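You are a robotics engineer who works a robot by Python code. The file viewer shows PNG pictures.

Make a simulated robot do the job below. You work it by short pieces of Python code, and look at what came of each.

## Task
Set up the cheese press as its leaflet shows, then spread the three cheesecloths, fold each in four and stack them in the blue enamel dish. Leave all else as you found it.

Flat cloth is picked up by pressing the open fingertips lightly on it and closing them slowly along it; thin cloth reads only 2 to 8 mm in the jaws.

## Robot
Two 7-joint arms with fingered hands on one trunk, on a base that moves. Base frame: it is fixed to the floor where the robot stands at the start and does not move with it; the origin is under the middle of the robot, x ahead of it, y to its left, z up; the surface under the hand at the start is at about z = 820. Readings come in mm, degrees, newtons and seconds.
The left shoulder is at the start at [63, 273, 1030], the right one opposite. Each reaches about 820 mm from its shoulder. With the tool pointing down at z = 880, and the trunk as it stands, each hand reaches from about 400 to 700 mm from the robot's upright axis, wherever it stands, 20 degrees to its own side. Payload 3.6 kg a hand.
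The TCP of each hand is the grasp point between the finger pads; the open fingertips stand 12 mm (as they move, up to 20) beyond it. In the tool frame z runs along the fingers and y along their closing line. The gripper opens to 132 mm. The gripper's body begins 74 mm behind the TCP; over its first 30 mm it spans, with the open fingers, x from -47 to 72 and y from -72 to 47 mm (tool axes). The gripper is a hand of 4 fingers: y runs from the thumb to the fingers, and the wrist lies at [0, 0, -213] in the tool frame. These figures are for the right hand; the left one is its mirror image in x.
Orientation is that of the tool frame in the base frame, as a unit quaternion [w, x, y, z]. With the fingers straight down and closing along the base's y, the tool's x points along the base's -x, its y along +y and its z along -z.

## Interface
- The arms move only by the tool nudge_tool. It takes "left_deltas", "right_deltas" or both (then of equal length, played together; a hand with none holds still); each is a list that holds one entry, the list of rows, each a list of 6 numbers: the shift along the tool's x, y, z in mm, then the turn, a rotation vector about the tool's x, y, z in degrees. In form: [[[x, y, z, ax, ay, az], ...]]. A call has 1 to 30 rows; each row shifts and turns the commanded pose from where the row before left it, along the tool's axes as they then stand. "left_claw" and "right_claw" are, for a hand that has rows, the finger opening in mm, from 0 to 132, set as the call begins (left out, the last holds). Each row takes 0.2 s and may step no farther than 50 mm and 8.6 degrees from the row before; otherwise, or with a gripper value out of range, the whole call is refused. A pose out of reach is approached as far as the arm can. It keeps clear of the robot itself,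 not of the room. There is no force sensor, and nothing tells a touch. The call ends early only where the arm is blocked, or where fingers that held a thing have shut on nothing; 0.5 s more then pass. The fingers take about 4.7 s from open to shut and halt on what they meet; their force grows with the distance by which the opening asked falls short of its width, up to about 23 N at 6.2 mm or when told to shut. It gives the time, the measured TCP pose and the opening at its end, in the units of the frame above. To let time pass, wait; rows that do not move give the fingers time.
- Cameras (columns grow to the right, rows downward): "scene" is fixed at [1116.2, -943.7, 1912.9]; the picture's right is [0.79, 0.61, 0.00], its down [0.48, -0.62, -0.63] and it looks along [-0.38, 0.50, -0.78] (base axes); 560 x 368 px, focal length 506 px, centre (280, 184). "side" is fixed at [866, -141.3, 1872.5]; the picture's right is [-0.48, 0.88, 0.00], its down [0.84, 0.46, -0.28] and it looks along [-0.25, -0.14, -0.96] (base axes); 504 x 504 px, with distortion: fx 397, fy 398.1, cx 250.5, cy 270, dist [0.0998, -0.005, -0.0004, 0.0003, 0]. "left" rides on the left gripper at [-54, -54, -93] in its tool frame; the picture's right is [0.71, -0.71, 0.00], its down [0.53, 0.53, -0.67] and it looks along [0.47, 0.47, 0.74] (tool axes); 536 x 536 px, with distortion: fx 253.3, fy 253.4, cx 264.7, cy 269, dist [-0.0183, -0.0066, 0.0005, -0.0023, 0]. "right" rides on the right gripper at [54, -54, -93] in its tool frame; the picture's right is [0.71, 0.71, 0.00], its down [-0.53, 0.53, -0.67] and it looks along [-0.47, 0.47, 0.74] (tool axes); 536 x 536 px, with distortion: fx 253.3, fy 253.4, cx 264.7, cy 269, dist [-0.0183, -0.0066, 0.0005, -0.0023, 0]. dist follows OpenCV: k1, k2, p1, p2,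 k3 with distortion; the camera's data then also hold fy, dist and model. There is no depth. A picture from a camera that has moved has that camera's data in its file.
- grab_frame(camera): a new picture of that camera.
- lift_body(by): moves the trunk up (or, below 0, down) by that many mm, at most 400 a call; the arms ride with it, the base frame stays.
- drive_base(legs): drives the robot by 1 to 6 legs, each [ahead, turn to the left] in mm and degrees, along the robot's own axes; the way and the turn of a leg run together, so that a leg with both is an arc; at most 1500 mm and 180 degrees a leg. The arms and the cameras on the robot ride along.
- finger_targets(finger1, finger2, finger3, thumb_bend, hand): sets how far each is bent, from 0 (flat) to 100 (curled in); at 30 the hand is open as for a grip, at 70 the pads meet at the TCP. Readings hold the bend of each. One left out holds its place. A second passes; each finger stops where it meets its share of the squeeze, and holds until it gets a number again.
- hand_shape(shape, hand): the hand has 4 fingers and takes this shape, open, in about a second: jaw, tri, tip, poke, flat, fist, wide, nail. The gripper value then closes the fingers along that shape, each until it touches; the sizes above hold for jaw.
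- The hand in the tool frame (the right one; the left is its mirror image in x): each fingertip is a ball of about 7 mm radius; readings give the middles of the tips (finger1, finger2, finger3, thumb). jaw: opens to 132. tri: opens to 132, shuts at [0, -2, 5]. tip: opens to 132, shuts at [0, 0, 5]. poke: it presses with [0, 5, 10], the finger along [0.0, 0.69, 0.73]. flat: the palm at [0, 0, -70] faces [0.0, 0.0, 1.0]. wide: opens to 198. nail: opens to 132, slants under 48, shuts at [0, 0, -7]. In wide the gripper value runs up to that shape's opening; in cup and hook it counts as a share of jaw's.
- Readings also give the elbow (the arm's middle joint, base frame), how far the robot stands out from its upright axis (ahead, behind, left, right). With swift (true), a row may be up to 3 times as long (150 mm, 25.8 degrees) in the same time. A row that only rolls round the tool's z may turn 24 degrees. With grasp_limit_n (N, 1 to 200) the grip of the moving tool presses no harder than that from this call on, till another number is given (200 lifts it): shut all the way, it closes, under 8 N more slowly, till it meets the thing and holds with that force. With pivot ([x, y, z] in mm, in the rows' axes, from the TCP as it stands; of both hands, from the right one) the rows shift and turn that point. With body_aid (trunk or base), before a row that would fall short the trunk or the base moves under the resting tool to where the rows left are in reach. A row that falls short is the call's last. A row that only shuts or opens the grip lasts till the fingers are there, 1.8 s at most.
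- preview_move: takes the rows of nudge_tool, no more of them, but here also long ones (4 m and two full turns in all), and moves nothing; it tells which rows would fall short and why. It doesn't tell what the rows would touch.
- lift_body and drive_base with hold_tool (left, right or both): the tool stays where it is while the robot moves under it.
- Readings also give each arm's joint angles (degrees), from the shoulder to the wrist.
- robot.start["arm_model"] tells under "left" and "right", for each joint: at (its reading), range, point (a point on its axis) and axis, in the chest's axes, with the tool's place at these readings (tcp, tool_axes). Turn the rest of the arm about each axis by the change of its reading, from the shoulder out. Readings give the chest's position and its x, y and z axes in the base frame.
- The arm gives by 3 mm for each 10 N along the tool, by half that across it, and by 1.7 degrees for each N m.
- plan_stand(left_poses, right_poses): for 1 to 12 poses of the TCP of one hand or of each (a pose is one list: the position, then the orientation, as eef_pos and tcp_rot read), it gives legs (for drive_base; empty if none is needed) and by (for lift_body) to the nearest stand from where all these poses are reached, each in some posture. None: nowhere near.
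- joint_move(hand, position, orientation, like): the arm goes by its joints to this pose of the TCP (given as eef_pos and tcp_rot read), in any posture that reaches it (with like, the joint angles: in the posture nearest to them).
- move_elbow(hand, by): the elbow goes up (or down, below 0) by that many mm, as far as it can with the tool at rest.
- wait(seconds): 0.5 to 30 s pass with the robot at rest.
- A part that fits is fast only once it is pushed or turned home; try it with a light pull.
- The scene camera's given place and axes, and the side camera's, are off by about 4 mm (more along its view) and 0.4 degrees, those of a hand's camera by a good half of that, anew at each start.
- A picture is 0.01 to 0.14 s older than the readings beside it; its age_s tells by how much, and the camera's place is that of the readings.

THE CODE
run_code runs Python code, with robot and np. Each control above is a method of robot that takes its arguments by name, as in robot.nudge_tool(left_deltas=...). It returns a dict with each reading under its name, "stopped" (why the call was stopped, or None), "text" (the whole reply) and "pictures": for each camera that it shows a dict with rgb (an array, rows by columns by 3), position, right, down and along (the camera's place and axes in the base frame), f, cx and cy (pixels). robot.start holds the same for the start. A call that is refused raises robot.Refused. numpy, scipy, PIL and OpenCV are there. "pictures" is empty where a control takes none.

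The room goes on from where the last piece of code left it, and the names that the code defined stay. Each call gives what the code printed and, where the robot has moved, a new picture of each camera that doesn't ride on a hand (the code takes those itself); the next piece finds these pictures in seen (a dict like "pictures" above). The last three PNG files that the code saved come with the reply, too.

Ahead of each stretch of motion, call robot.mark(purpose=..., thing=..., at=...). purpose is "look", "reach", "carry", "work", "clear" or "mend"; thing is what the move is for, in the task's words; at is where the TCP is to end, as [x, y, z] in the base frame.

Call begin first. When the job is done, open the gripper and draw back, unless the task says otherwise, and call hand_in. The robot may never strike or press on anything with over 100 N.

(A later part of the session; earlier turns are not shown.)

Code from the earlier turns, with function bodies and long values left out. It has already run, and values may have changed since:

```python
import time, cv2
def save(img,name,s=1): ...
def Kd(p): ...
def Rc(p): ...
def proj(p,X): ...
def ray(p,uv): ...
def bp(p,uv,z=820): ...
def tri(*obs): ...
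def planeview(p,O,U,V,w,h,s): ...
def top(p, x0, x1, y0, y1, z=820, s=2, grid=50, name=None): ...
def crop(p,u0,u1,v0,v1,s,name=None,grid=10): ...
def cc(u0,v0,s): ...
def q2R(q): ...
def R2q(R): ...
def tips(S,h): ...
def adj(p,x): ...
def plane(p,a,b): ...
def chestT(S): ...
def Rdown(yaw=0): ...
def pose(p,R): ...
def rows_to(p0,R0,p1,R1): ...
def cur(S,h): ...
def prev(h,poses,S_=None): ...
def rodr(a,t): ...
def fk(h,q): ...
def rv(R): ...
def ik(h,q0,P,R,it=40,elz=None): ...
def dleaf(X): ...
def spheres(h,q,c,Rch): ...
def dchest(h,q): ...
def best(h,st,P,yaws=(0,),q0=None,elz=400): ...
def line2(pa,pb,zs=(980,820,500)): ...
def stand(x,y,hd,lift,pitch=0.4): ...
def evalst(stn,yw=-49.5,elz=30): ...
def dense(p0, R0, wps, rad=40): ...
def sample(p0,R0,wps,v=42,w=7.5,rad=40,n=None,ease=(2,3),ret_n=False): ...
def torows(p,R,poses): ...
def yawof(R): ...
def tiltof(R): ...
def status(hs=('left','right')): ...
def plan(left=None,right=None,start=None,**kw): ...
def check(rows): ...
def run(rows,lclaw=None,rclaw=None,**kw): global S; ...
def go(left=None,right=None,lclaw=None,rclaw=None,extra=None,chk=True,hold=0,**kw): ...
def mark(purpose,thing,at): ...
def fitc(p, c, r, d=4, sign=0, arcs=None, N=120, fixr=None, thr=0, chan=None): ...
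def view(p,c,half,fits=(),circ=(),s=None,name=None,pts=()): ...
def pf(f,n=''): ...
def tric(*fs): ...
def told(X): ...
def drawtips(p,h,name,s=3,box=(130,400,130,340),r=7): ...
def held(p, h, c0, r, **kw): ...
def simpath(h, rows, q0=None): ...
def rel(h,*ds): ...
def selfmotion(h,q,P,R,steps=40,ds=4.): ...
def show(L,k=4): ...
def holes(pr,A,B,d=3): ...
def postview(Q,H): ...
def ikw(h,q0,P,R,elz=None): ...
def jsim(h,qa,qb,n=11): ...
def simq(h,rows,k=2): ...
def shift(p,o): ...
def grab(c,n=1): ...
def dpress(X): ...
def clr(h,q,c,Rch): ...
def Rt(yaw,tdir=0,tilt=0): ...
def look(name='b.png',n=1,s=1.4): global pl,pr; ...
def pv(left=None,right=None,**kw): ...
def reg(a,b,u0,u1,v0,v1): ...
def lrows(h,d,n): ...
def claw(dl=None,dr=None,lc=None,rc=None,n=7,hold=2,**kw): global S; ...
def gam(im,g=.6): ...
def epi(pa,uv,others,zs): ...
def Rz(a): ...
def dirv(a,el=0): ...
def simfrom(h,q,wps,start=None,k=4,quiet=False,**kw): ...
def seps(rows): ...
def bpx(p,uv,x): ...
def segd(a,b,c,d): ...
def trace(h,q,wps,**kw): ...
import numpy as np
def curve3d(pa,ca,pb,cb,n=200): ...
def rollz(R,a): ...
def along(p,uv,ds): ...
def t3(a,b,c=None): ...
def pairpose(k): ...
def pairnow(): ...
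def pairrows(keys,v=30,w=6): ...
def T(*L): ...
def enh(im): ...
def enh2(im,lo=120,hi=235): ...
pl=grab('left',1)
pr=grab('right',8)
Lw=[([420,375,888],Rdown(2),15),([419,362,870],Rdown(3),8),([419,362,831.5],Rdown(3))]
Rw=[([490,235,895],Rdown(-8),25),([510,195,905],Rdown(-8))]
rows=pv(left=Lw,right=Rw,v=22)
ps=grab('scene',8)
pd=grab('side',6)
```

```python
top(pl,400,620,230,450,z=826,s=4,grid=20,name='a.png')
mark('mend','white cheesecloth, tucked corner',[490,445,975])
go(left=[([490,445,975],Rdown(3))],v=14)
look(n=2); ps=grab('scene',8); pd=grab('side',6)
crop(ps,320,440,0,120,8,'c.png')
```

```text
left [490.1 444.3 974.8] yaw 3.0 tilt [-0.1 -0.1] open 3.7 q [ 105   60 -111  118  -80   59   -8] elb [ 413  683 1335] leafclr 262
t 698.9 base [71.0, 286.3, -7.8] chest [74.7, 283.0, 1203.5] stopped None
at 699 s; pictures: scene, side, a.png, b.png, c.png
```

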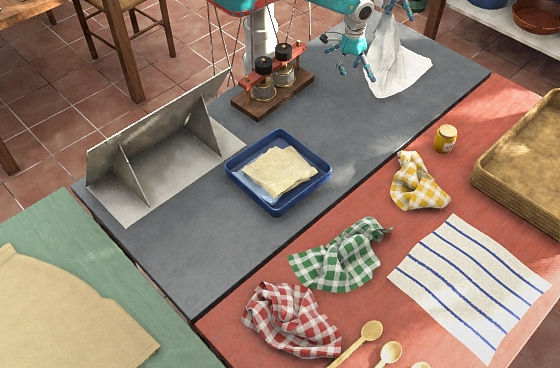

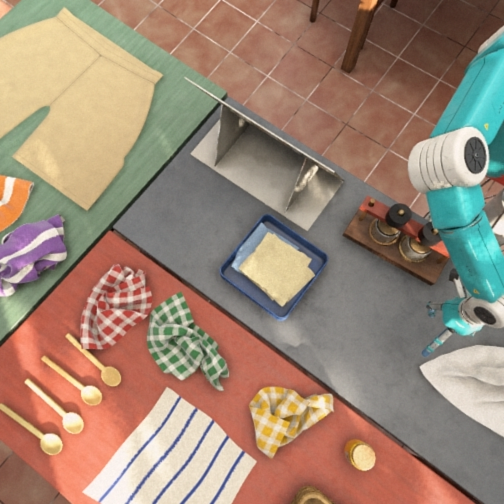

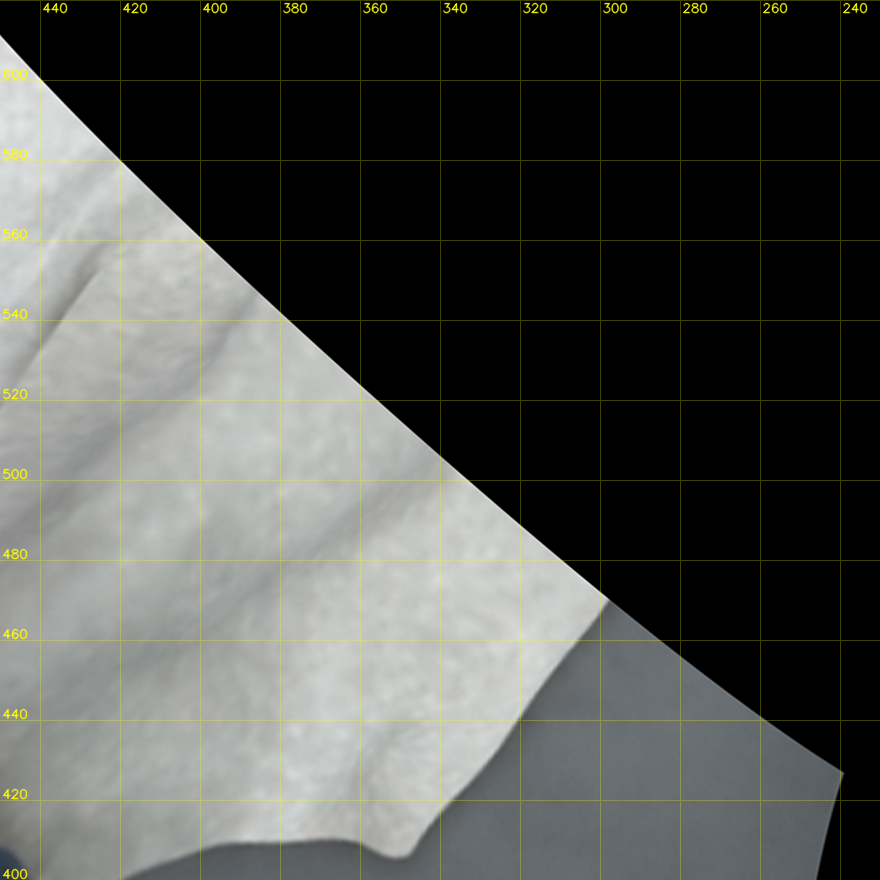

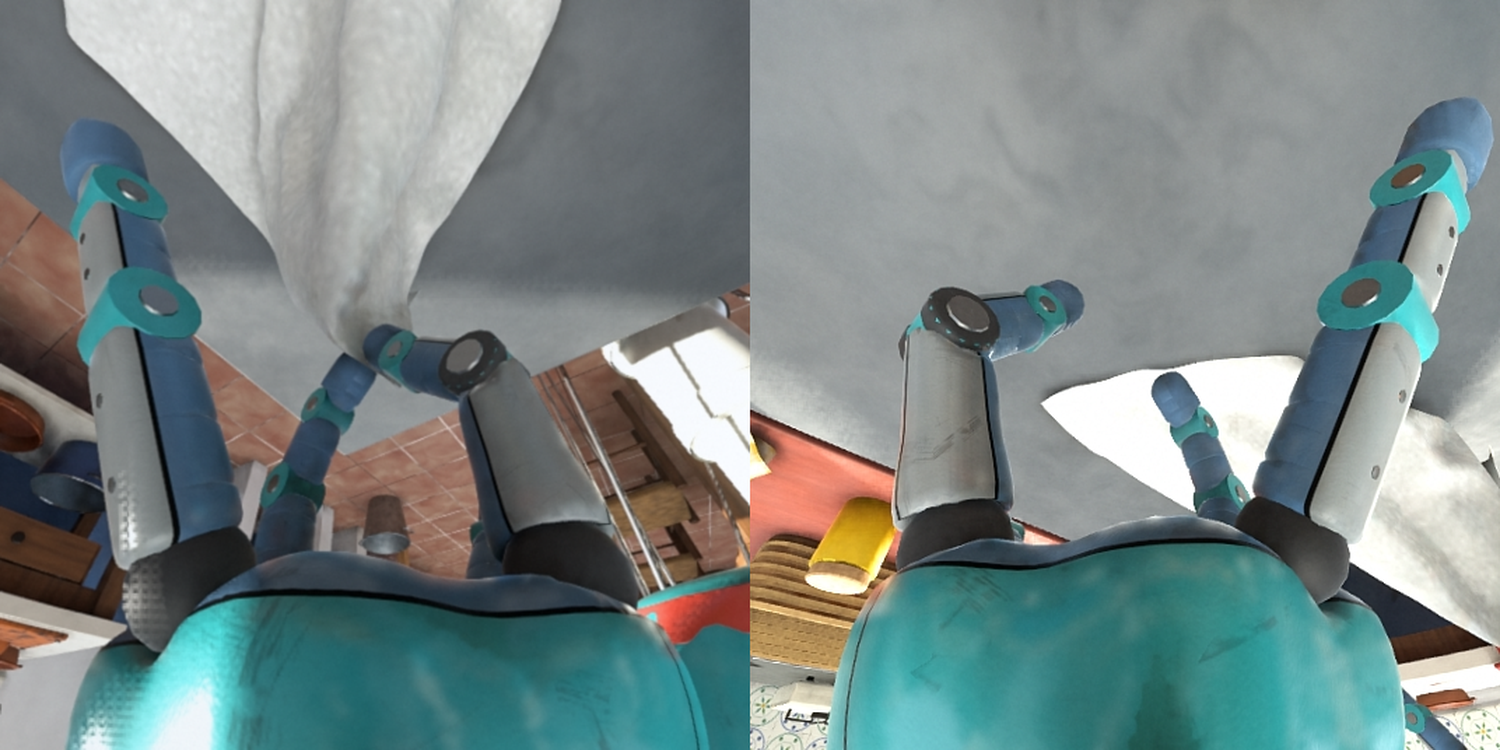

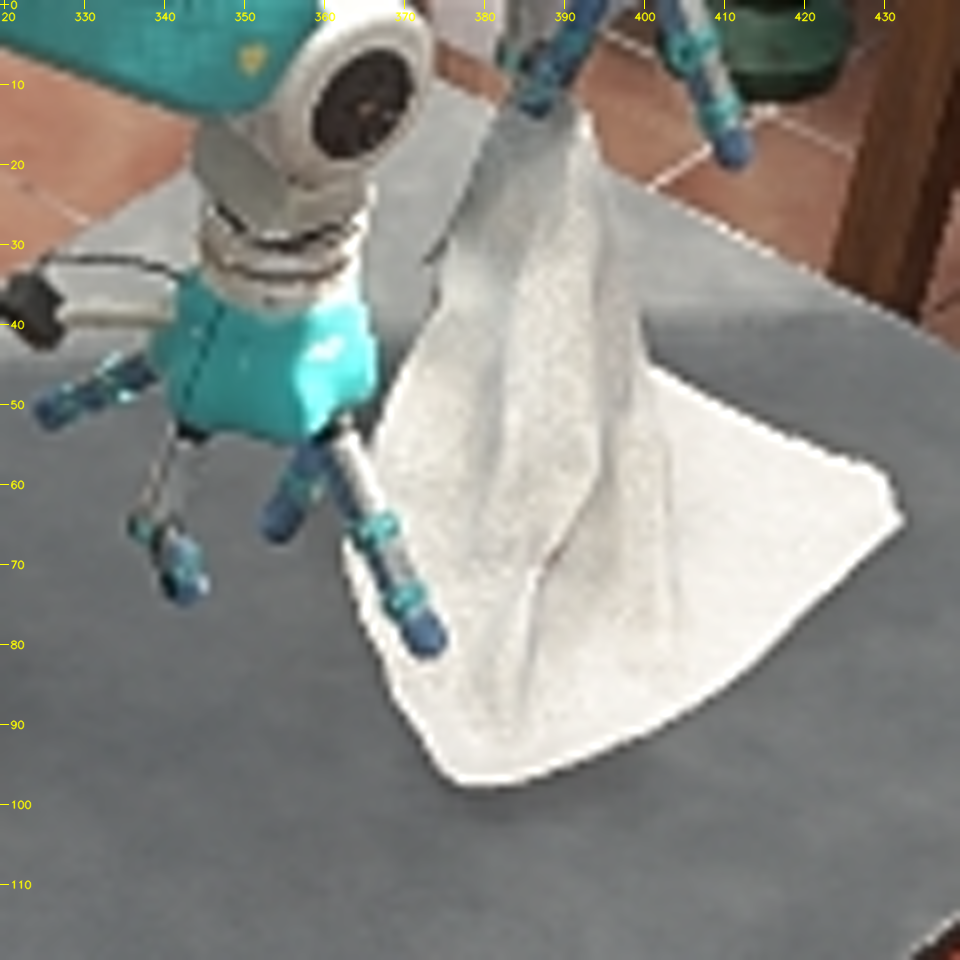

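```python
mark('mend','white cheesecloth, tucked corner',[440,478,900])
go(left=[([480,448,955],Rdown(3),10),([455,466,922],Rdown(3),15),([440,478,900],Rdown(3))],v=12)
look(n=2); ps=grab('scene',8); pd=grab('side',6)
crop(ps,320,440,0,120,8,'c.png')
top(pl,380,600,280,500,z=826,s=4,grid=20,name='a.png')
```

```text
left [440.1 478.8 899.7] yaw 3.0 tilt [0. 0.] open 3.7 q [  98   61 -119  128  -99   51    4] elb [ 416  699 1300] leafclr 259
t 701.5 base [71.0, 286.3, -7.8] chest [74.9, 283.2, 1201.9] stopped None
at 702 s; pictures: scene, side, b.png, c.png, a.png
```

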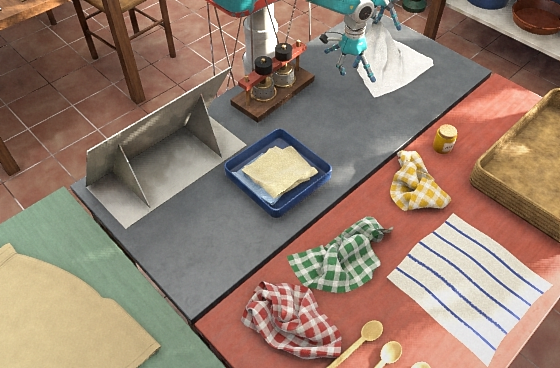

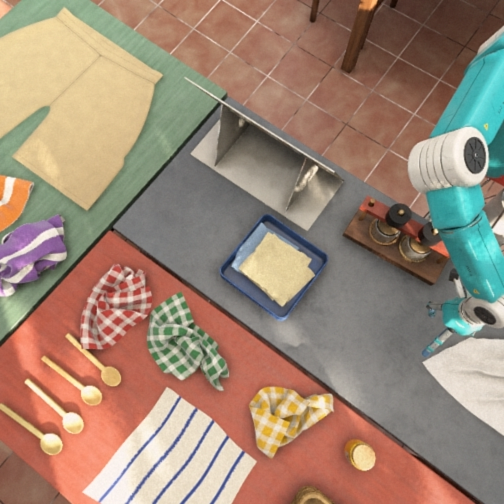

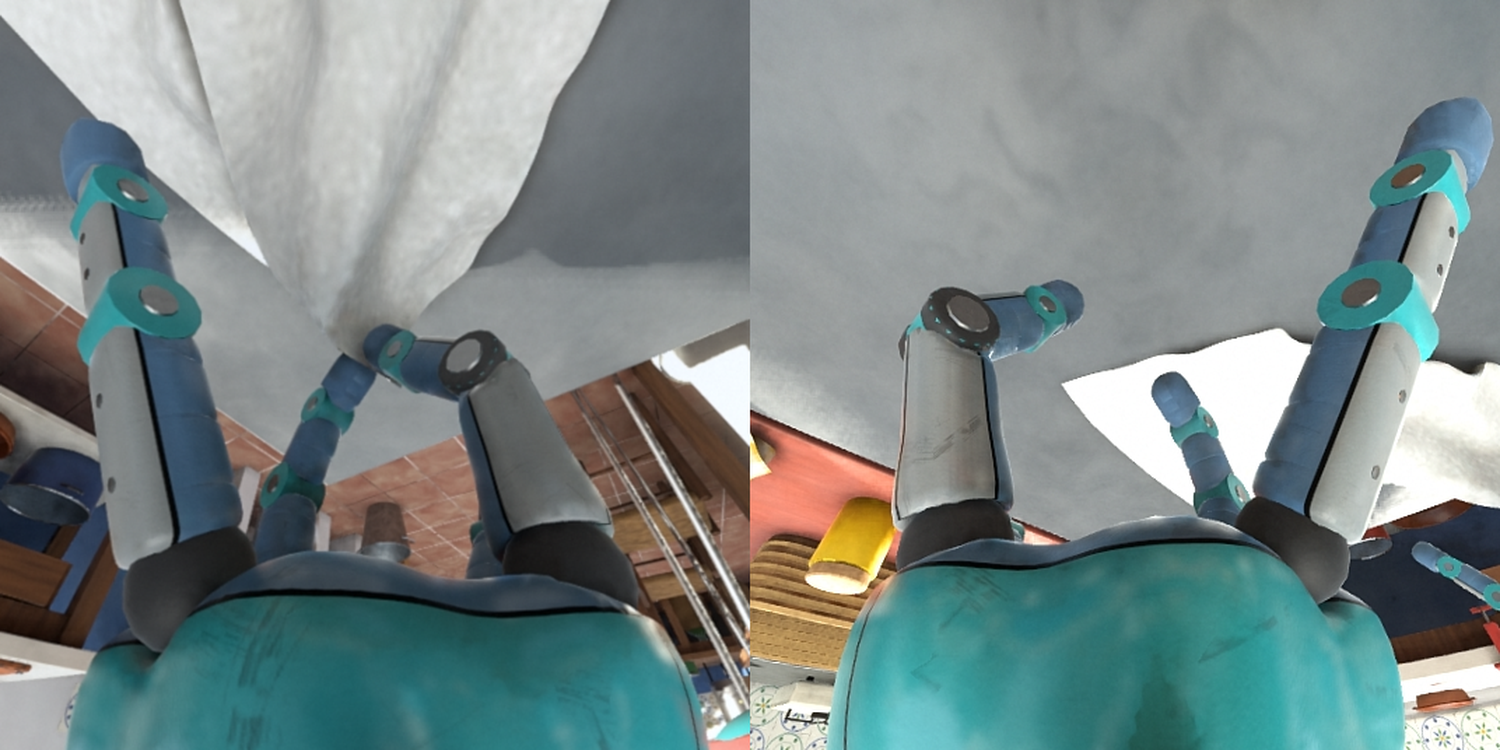

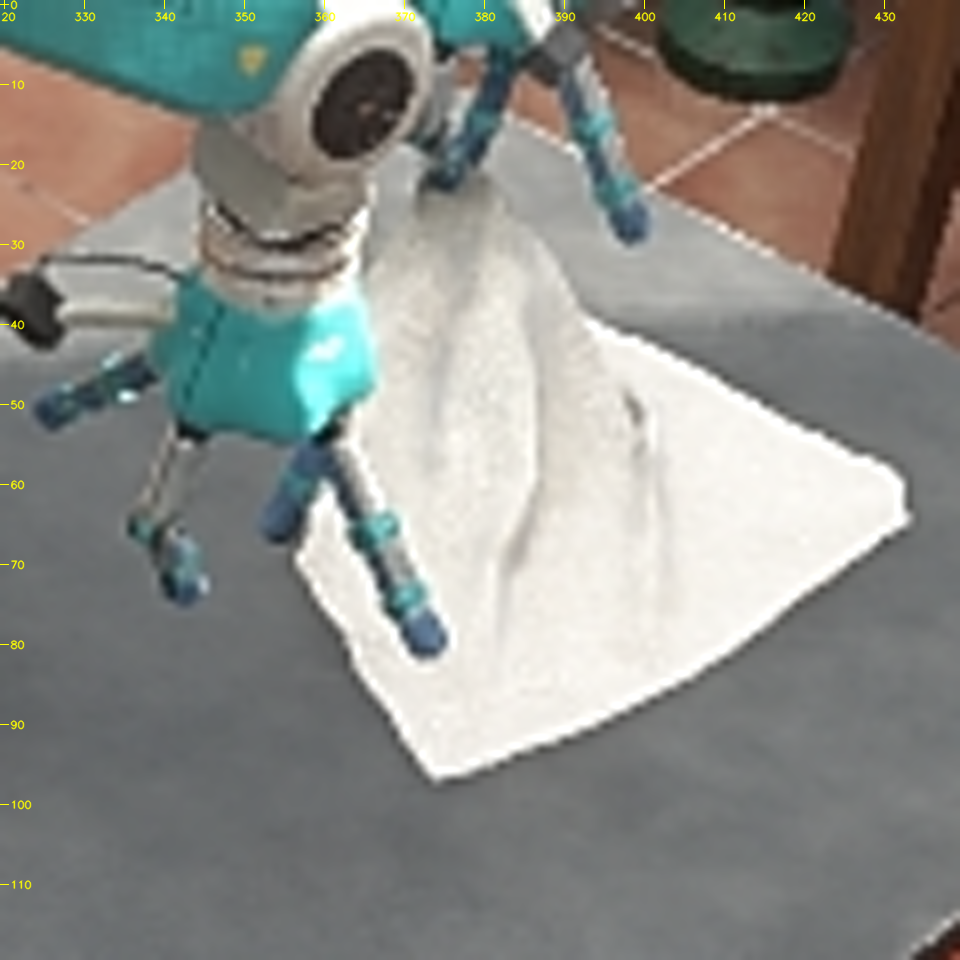

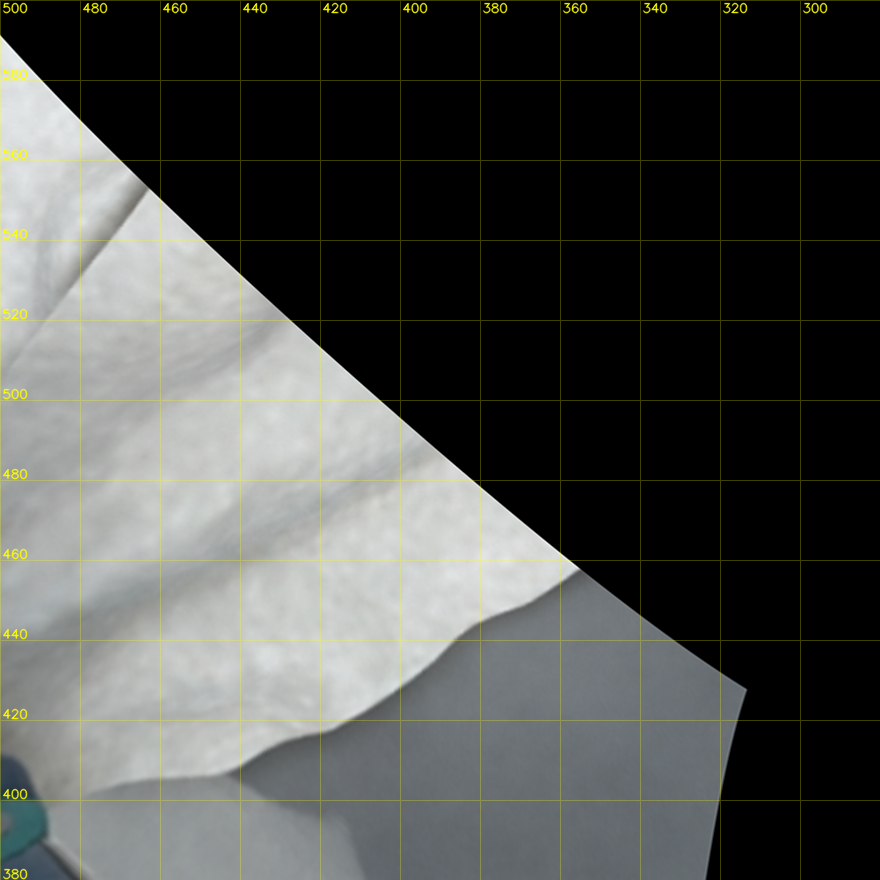

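```python
mark('mend','white cheesecloth corners',[655,455,975])
go(left=[([432,470,868],Rdown(3))],v=14)
claw(dl=[0,0,0],lc=36,n=1,hold=0)
go(left=[([440,470,940],Rdown(0),30),([655,455,975],Rdown(-12))],right=[([560,225,950],Rdown(-10),20),([610,262,975],Rt(-14,-14,5))],rclaw=36,v=30)
S=robot.lift_body(by=-85);status()
look(n=4); ps=grab('scene',8); pd=grab('side',6)
top(ps,360,800,160,600,z=823,s=2.4,name='a.png')
im=np.hstack([top(pl,560,740,380,560,z=823,s=4,grid=20),top(pr,530,710,180,360,z=823,s=4,grid=20)]);save(im,'c.png')
```

```text
left [432.  470.2 868.1] yaw 3.0 tilt [-0.   0.1] open 3.7 q [  95   56 -120  126 -105   49   10] elb [ 430  683 1279] leafclr 247
t 702.8 base [71.0, 286.3, -7.8] chest [74.6, 283.1, 1202.7] stopped None
left [432.2 470.2 868.6] yaw 3.0 tilt [-0.   0.1] open 36.2 q [  95   56 -120  126 -105   49   10] elb [ 429  683 1279] leafclr 246
t 704.1 base [71.0, 286.3, -7.8] chest [74.6, 283.2, 1202.7] stopped None
left [655.1 455.2 974.3] yaw -12.0 tilt [-0.2  0.1] open 36.2 q [  97   47 -107   74  -67   68  -56] elb [ 447  630 1288] leafclr 360
right [610.4 262.4 975.4] yaw -14.2 tilt [ 4.8 -1.2] open 36.5 q [102   4 -99  44 111 -73 -27] elb [ 381   77 1249] leafclr 168
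t 707.0 base [71.0, 286.3, -7.8] chest [74.8, 283.4, 1202.6] stopped None
left [655.2 455.3 890.6] yaw -11.9 tilt [-0.1  0.4] open 36.2 q [ 87  50 -85  76 -82  80 -52] elb [ 452  654 1155] leafclr 348
right [610.  262.1 891.1] yaw -13.9 tilt [ 5.  -0.8] open 36.5 q [ 86   2 -59  47  67 -92 -26] elb [ 387   60 1090] leafclr 38
t 708.5 base [71.0, 286.3, -7.8] chest [79.9, 282.3, 1118.0] stopped None
at 708 s; pictures: scene, side, b.png, a.png, c.png
```

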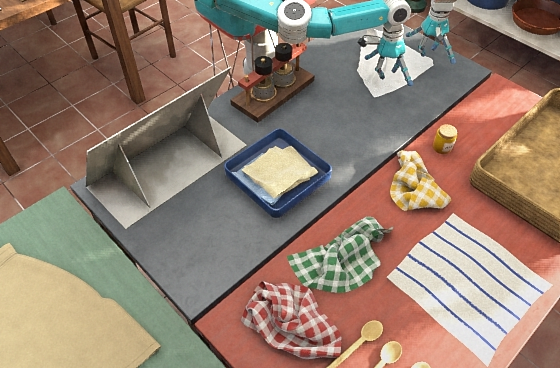

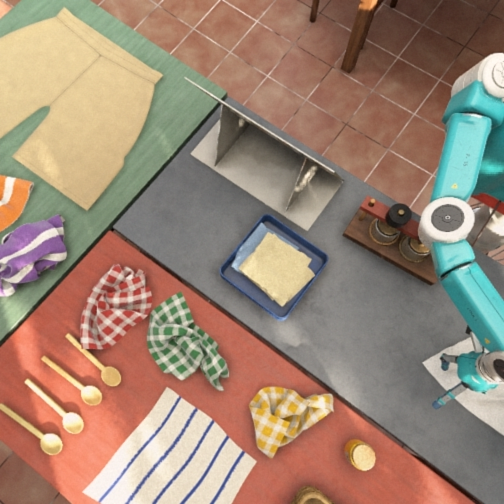

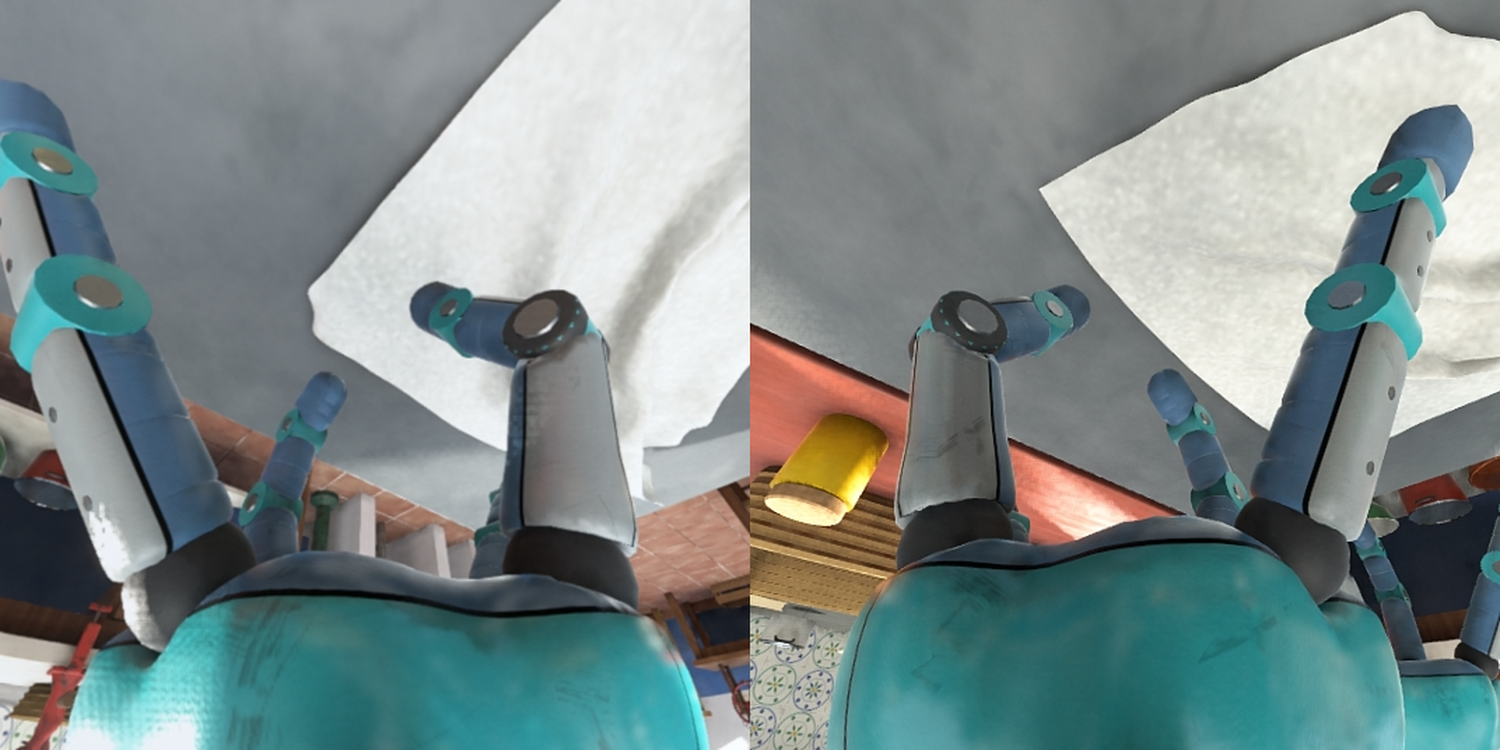

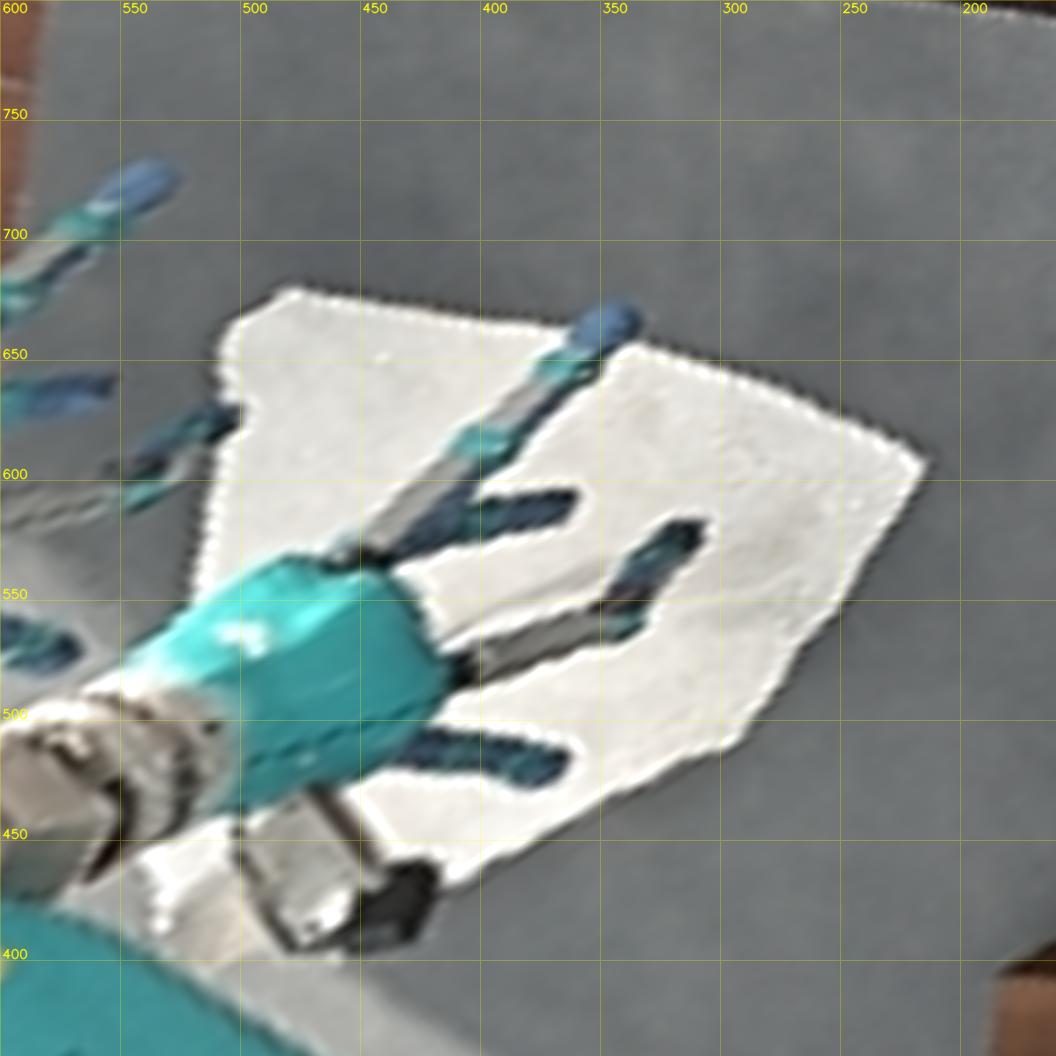

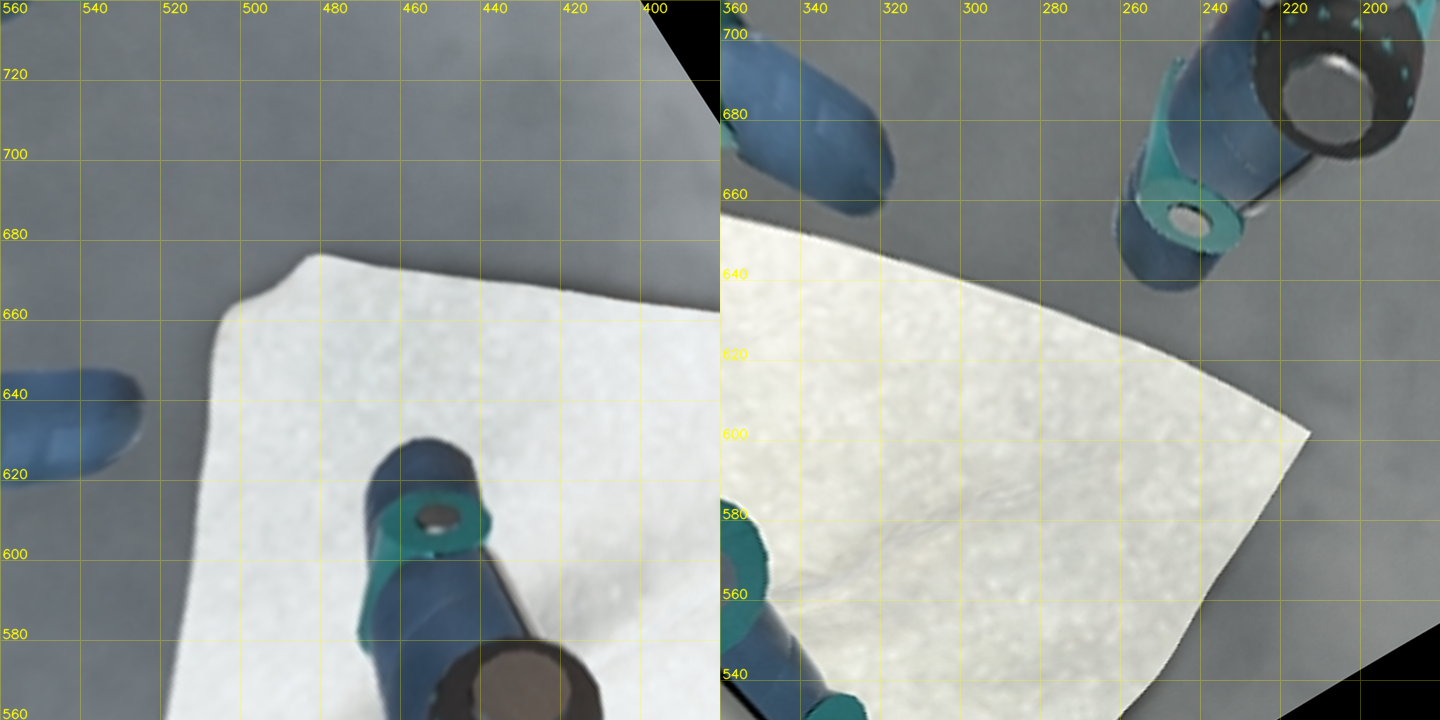

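```python
mark('reach','white cheesecloth corners',[606,250,832])
S=robot.move_elbow(hand='right',by=110);status(['right'])
Lw=[([656,446,832],Rdown(-8))];Rw=[([606,250,875],Rt(-27,-27,4),8),([606,250,832],Rt(-27,-27,4))]
rows=pv(left=Lw,right=Rw,v=16)
simq('right',rows['right'],2)
```

```text
right [610.3 261.9 890.5] yaw -13.9 tilt [ 4.9 -1.1] open 36.5 q [ 110    4 -113   47  127  -66  -29] elb [ 381   85 1190] leafclr 137
t 710.4 base [71.0, 286.3, -7.8] chest [80.3, 282.2, 1118.6] stopped None
7 every row is in reach
[609 260 887] [ 109    4 -114   47  127  -66  -27] [ 382   85 1187] 134 0
[606 250 870] [ 108    4 -116   48  128  -65  -17] [ 384   82 1180] 127 0
[606 250 844] [ 105    2 -117   46  127  -64  -17] [ 385   85 1162] 109 0
[606 250 832] [ 104    1 -117   44  127  -63  -17] [ 385   87 1153] 100 0
at 710 s; pictures: scene, side
```

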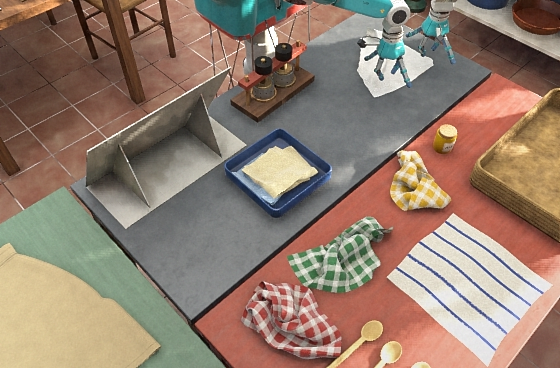

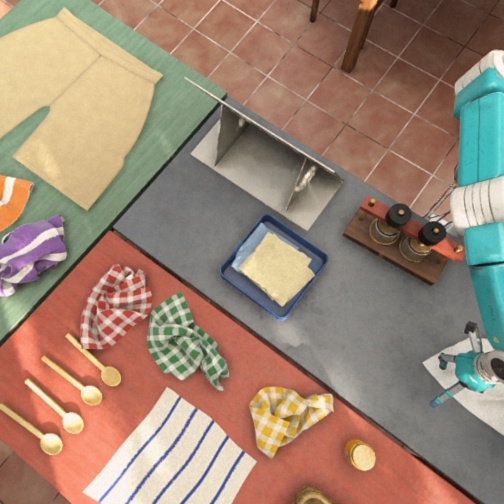

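```python
status()
import inspect
look()
ps=grab('scene',3); pd=grab('side',3)
top(ps,250,850,50,650,z=822,s=1.5,grid=50,name='a.png')
```

```text
left [655.5 455.  889.9] yaw -11.9 tilt [-0.2  0.4] open 36.2 q [ 87  50 -86  76 -82  79 -52] elb [ 452  654 1157] leafclr 348
right [610.3 261.9 890.5] yaw -13.9 tilt [ 4.9 -1.1] open 36.5 q [ 110    4 -113   47  127  -66  -29] elb [ 381   85 1190] leafclr 137
t 710.4 base [71.0, 286.3, -7.8] chest [80.3, 282.2, 1118.6] stopped None
at 710 s; pictures: b.png, a.png
```

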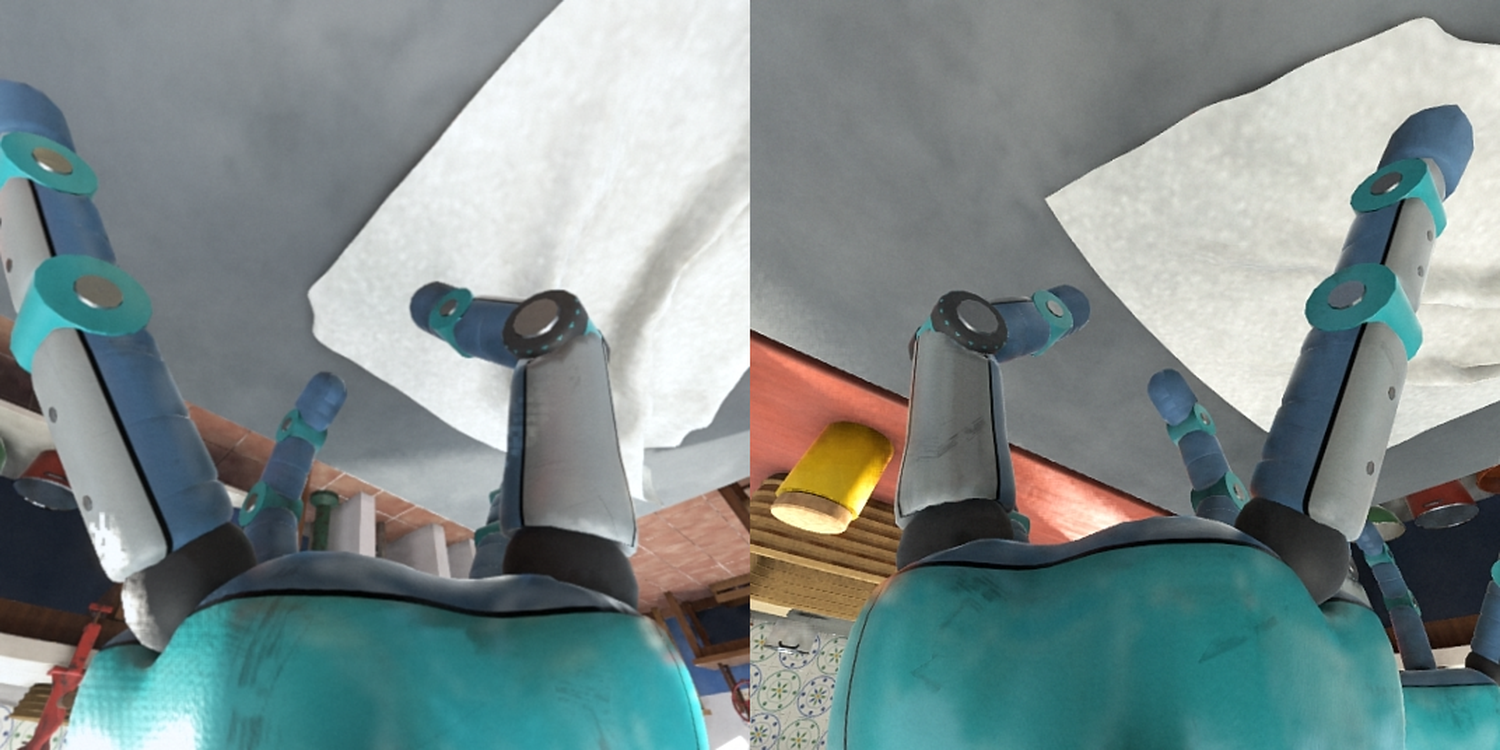

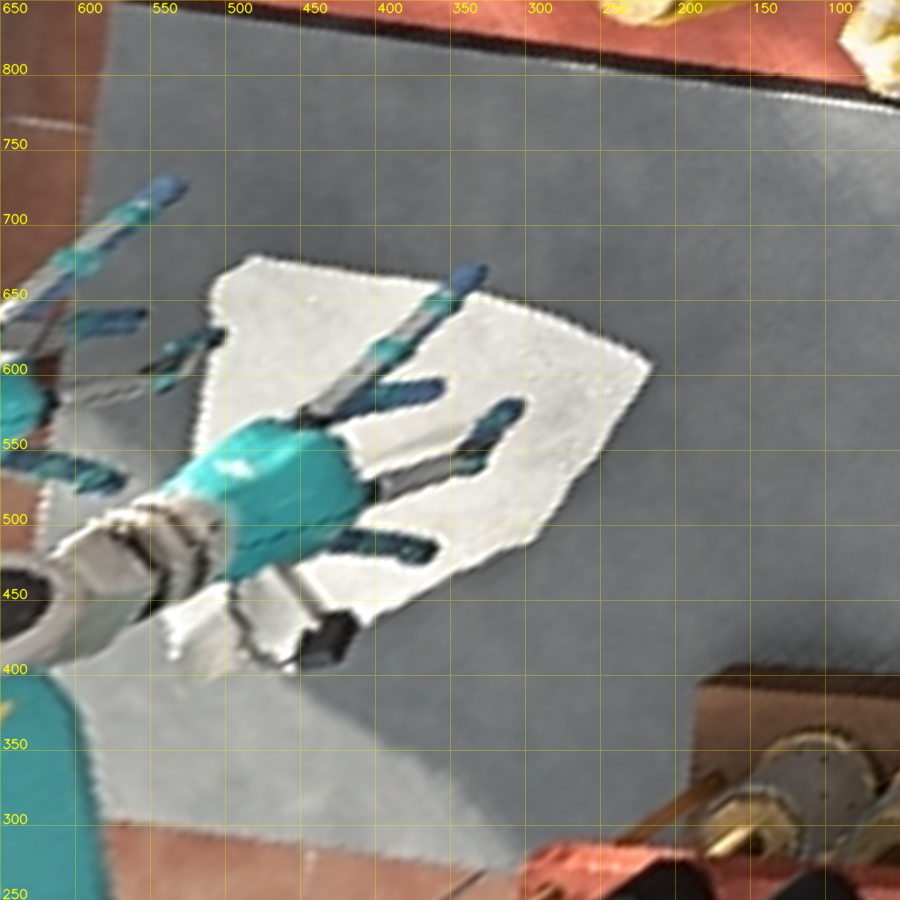

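```python
def padsxy(p,R,op):
    p=np.array(p,float);return [p+R[:,1]*(op/2+7)+R[:,2]*5, p-R[:,1]*(op/2+7)+R[:,2]*5]
def ov(p,x0,x1,y0,y1,pts,s=3,z=822):
    im=top(p,x0,x1,y0,y1,z=z,s=s,grid=20)
    for q in pts: cv2.circle(im,(int((y1-q[1])*s),int((x1-q[0])*s)),int(7*s),(255,0,0),1)
    return im
a=ov(pl,560,740,360,560,padsxy((656,446,832),Rdown(-8),36))
b=ov(pr,520,700,170,370,padsxy((606,250,832),Rt(-27,-27,4),36))
save(np.hstack([a,b]),'a.png')
print({h:len(r) for h,r in rows.items()})
print(check(rows))
```

```text
{'left': 7, 'right': 7}
(True, 'every row is in reach')
at 710 s; pictures: scene, side, a.png
```

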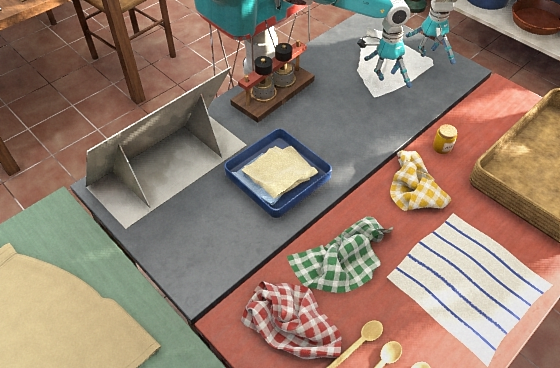

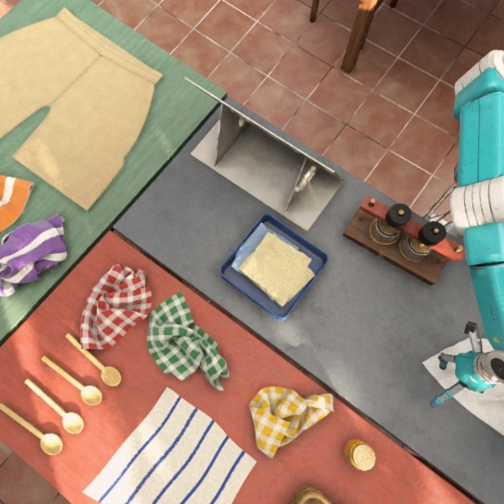

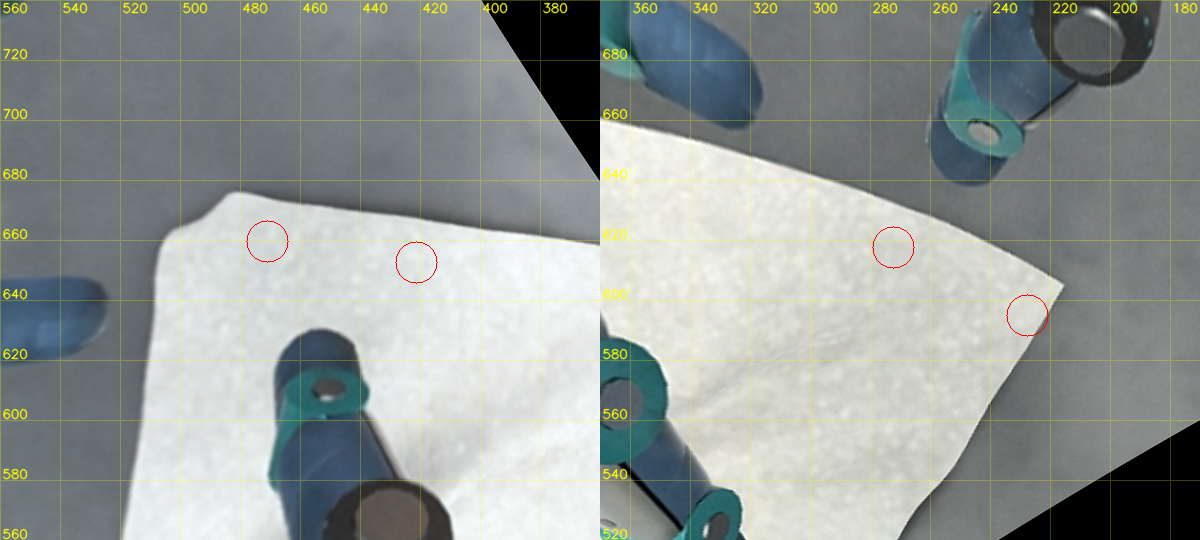

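```python
mark('reach','white cheesecloth',[607,253,832])
go(left=[((656,446,832),Rdown(-8))],right=[((607,253,872),Rt(-27,-27,4)),((607,253,832),Rt(-27,-27,4))],v=14)
look(n=2)
for h in('left','right'): print(h,tips(S,h))
```

```text
left [655.6 445.6 834.5] yaw -8.1 tilt [ 0.1 -0.2] open 36.6 q [ 83  46 -87  73 -85  74 -48] elb [ 456  642 1126] leafclr 339
right [606.7 252.7 832.7] yaw -27.4 tilt [ 3.6 -1.8] open 36.6 q [ 102    2 -113   44  122  -65  -16] elb [ 385   85 1147] leafclr 94
t 712.2 base [71.0, 286.3, -7.8] chest [79.5, 282.2, 1118.0] stopped None
left [[750.36277469 431.67984197 843.81964238]
 [659.01973648 469.43808961 829.80735827]
 [564.81347165 458.60613796 840.29108336]
 [652.29567414 421.70810929 829.59296539]]
right [[522.75730462 296.3825984  834.09803045]
 [617.9678222  274.00806754 827.21343091]
 [686.92766864 211.61438769 842.51598932]
 [596.65189087 230.53978325 828.56595883]]
at 712 s; pictures: scene, side, b.png
```

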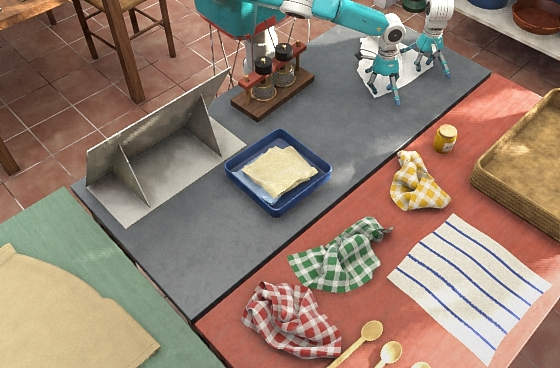

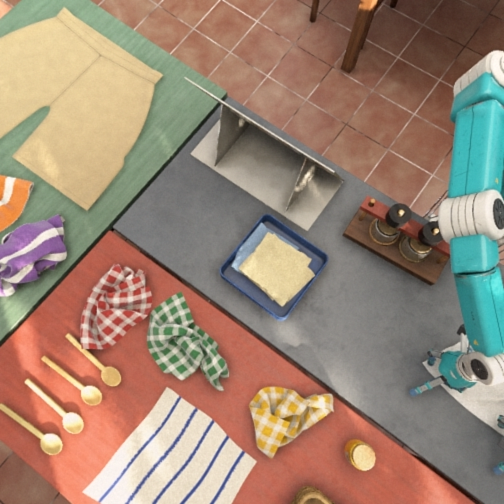

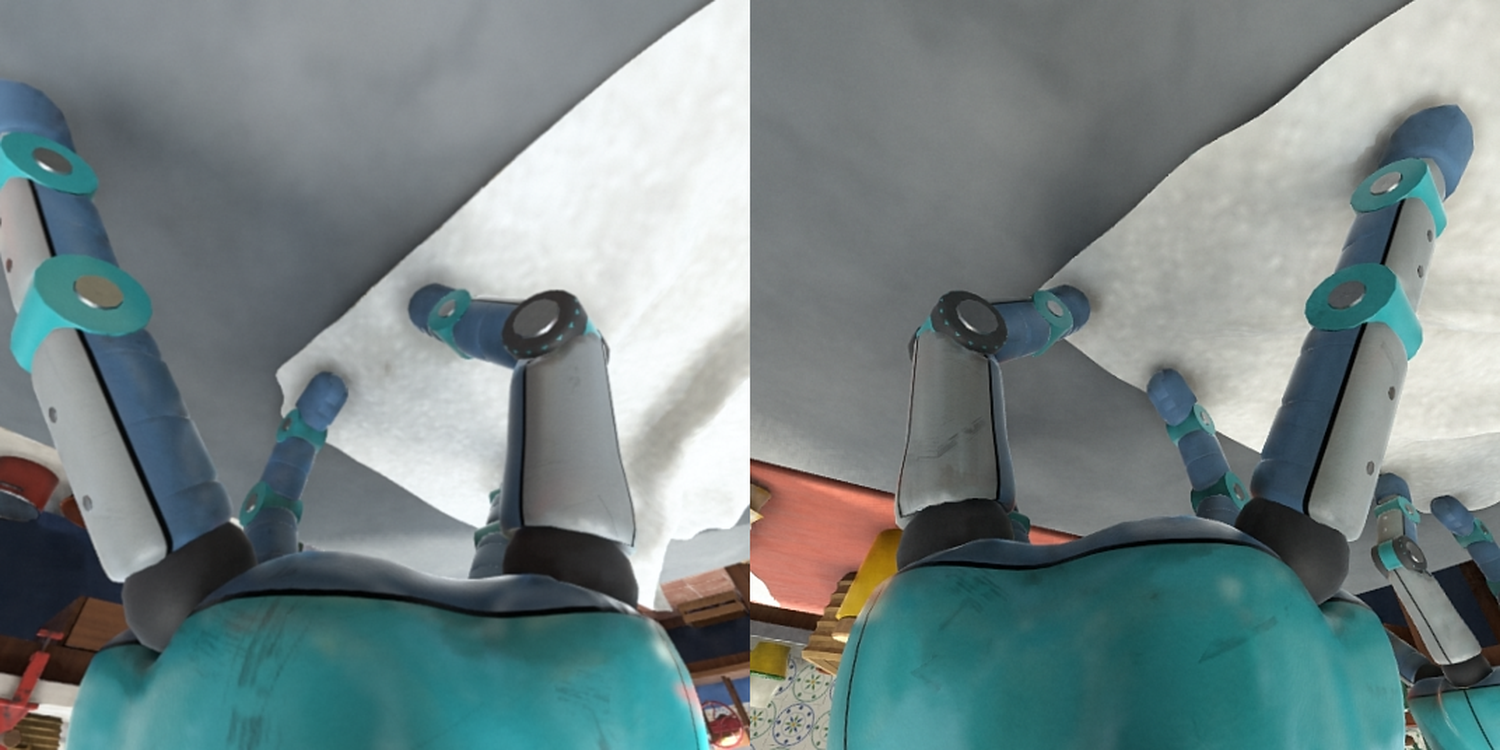

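```python
mark('work','white cheesecloth',[613,265,831])
claw([-2,-14,0],[6,12.5,-1.2],lc=0,rc=0,n=7,hold=3)
look(n=2)
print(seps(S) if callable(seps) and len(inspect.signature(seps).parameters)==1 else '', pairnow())
```

```text
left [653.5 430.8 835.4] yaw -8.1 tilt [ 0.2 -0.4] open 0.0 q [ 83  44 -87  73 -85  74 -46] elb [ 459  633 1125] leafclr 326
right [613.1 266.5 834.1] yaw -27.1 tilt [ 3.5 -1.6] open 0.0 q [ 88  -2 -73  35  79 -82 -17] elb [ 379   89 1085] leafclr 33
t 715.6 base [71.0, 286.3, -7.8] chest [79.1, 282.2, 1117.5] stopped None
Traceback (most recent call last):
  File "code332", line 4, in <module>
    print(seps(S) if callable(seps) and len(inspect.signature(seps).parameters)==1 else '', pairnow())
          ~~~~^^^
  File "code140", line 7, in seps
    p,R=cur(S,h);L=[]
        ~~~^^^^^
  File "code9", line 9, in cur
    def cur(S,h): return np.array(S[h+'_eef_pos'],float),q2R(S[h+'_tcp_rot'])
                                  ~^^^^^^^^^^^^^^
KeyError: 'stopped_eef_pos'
at 716 s; pictures: scene, side, b.png
```

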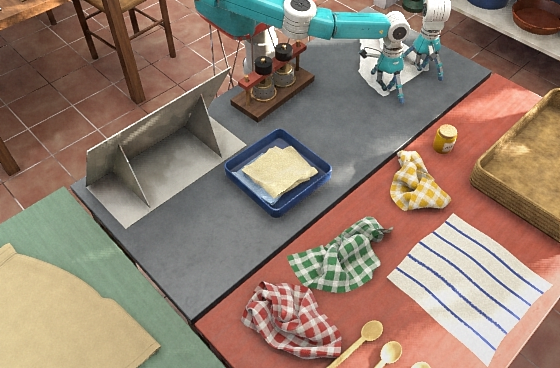

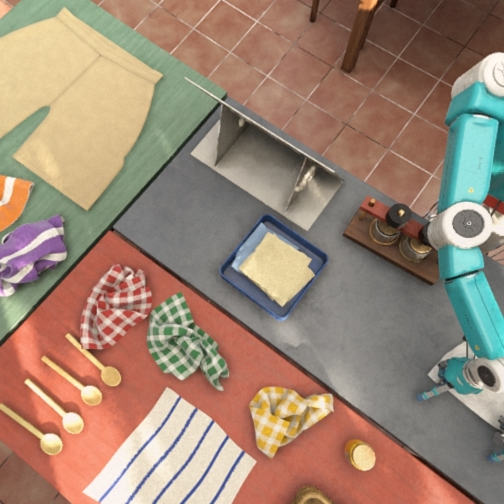

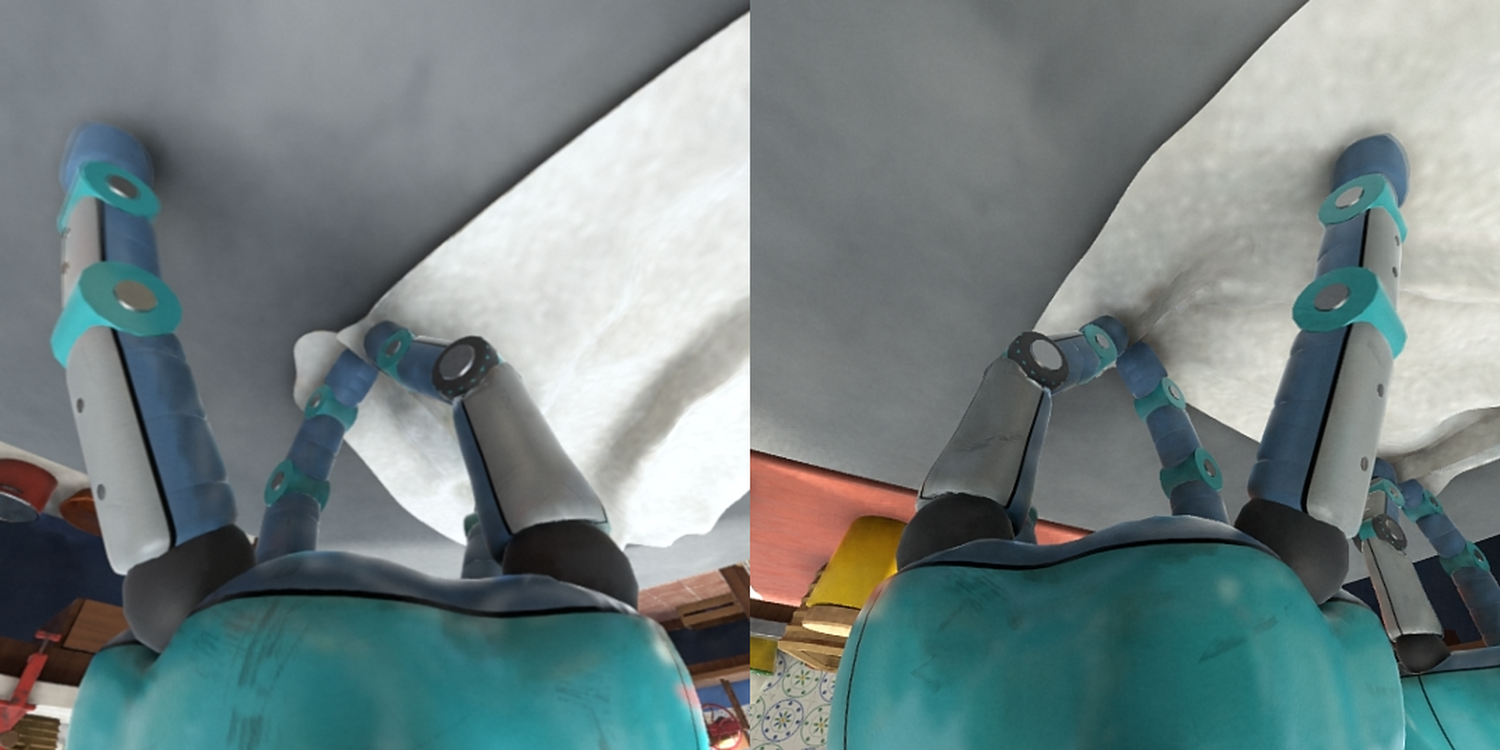

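```python
a=crop(pl,190,350,180,340,4,'a.png',grid=0) 
b=crop(pr,190,350,180,340,4,'c.png',grid=0)
print(np.round(pairnow(),1))
```

```text
[633.3 348.6 834.8 -13.8 169.2   2.    5.7 -13.2]
at 716 s; pictures: a.png, c.png
```

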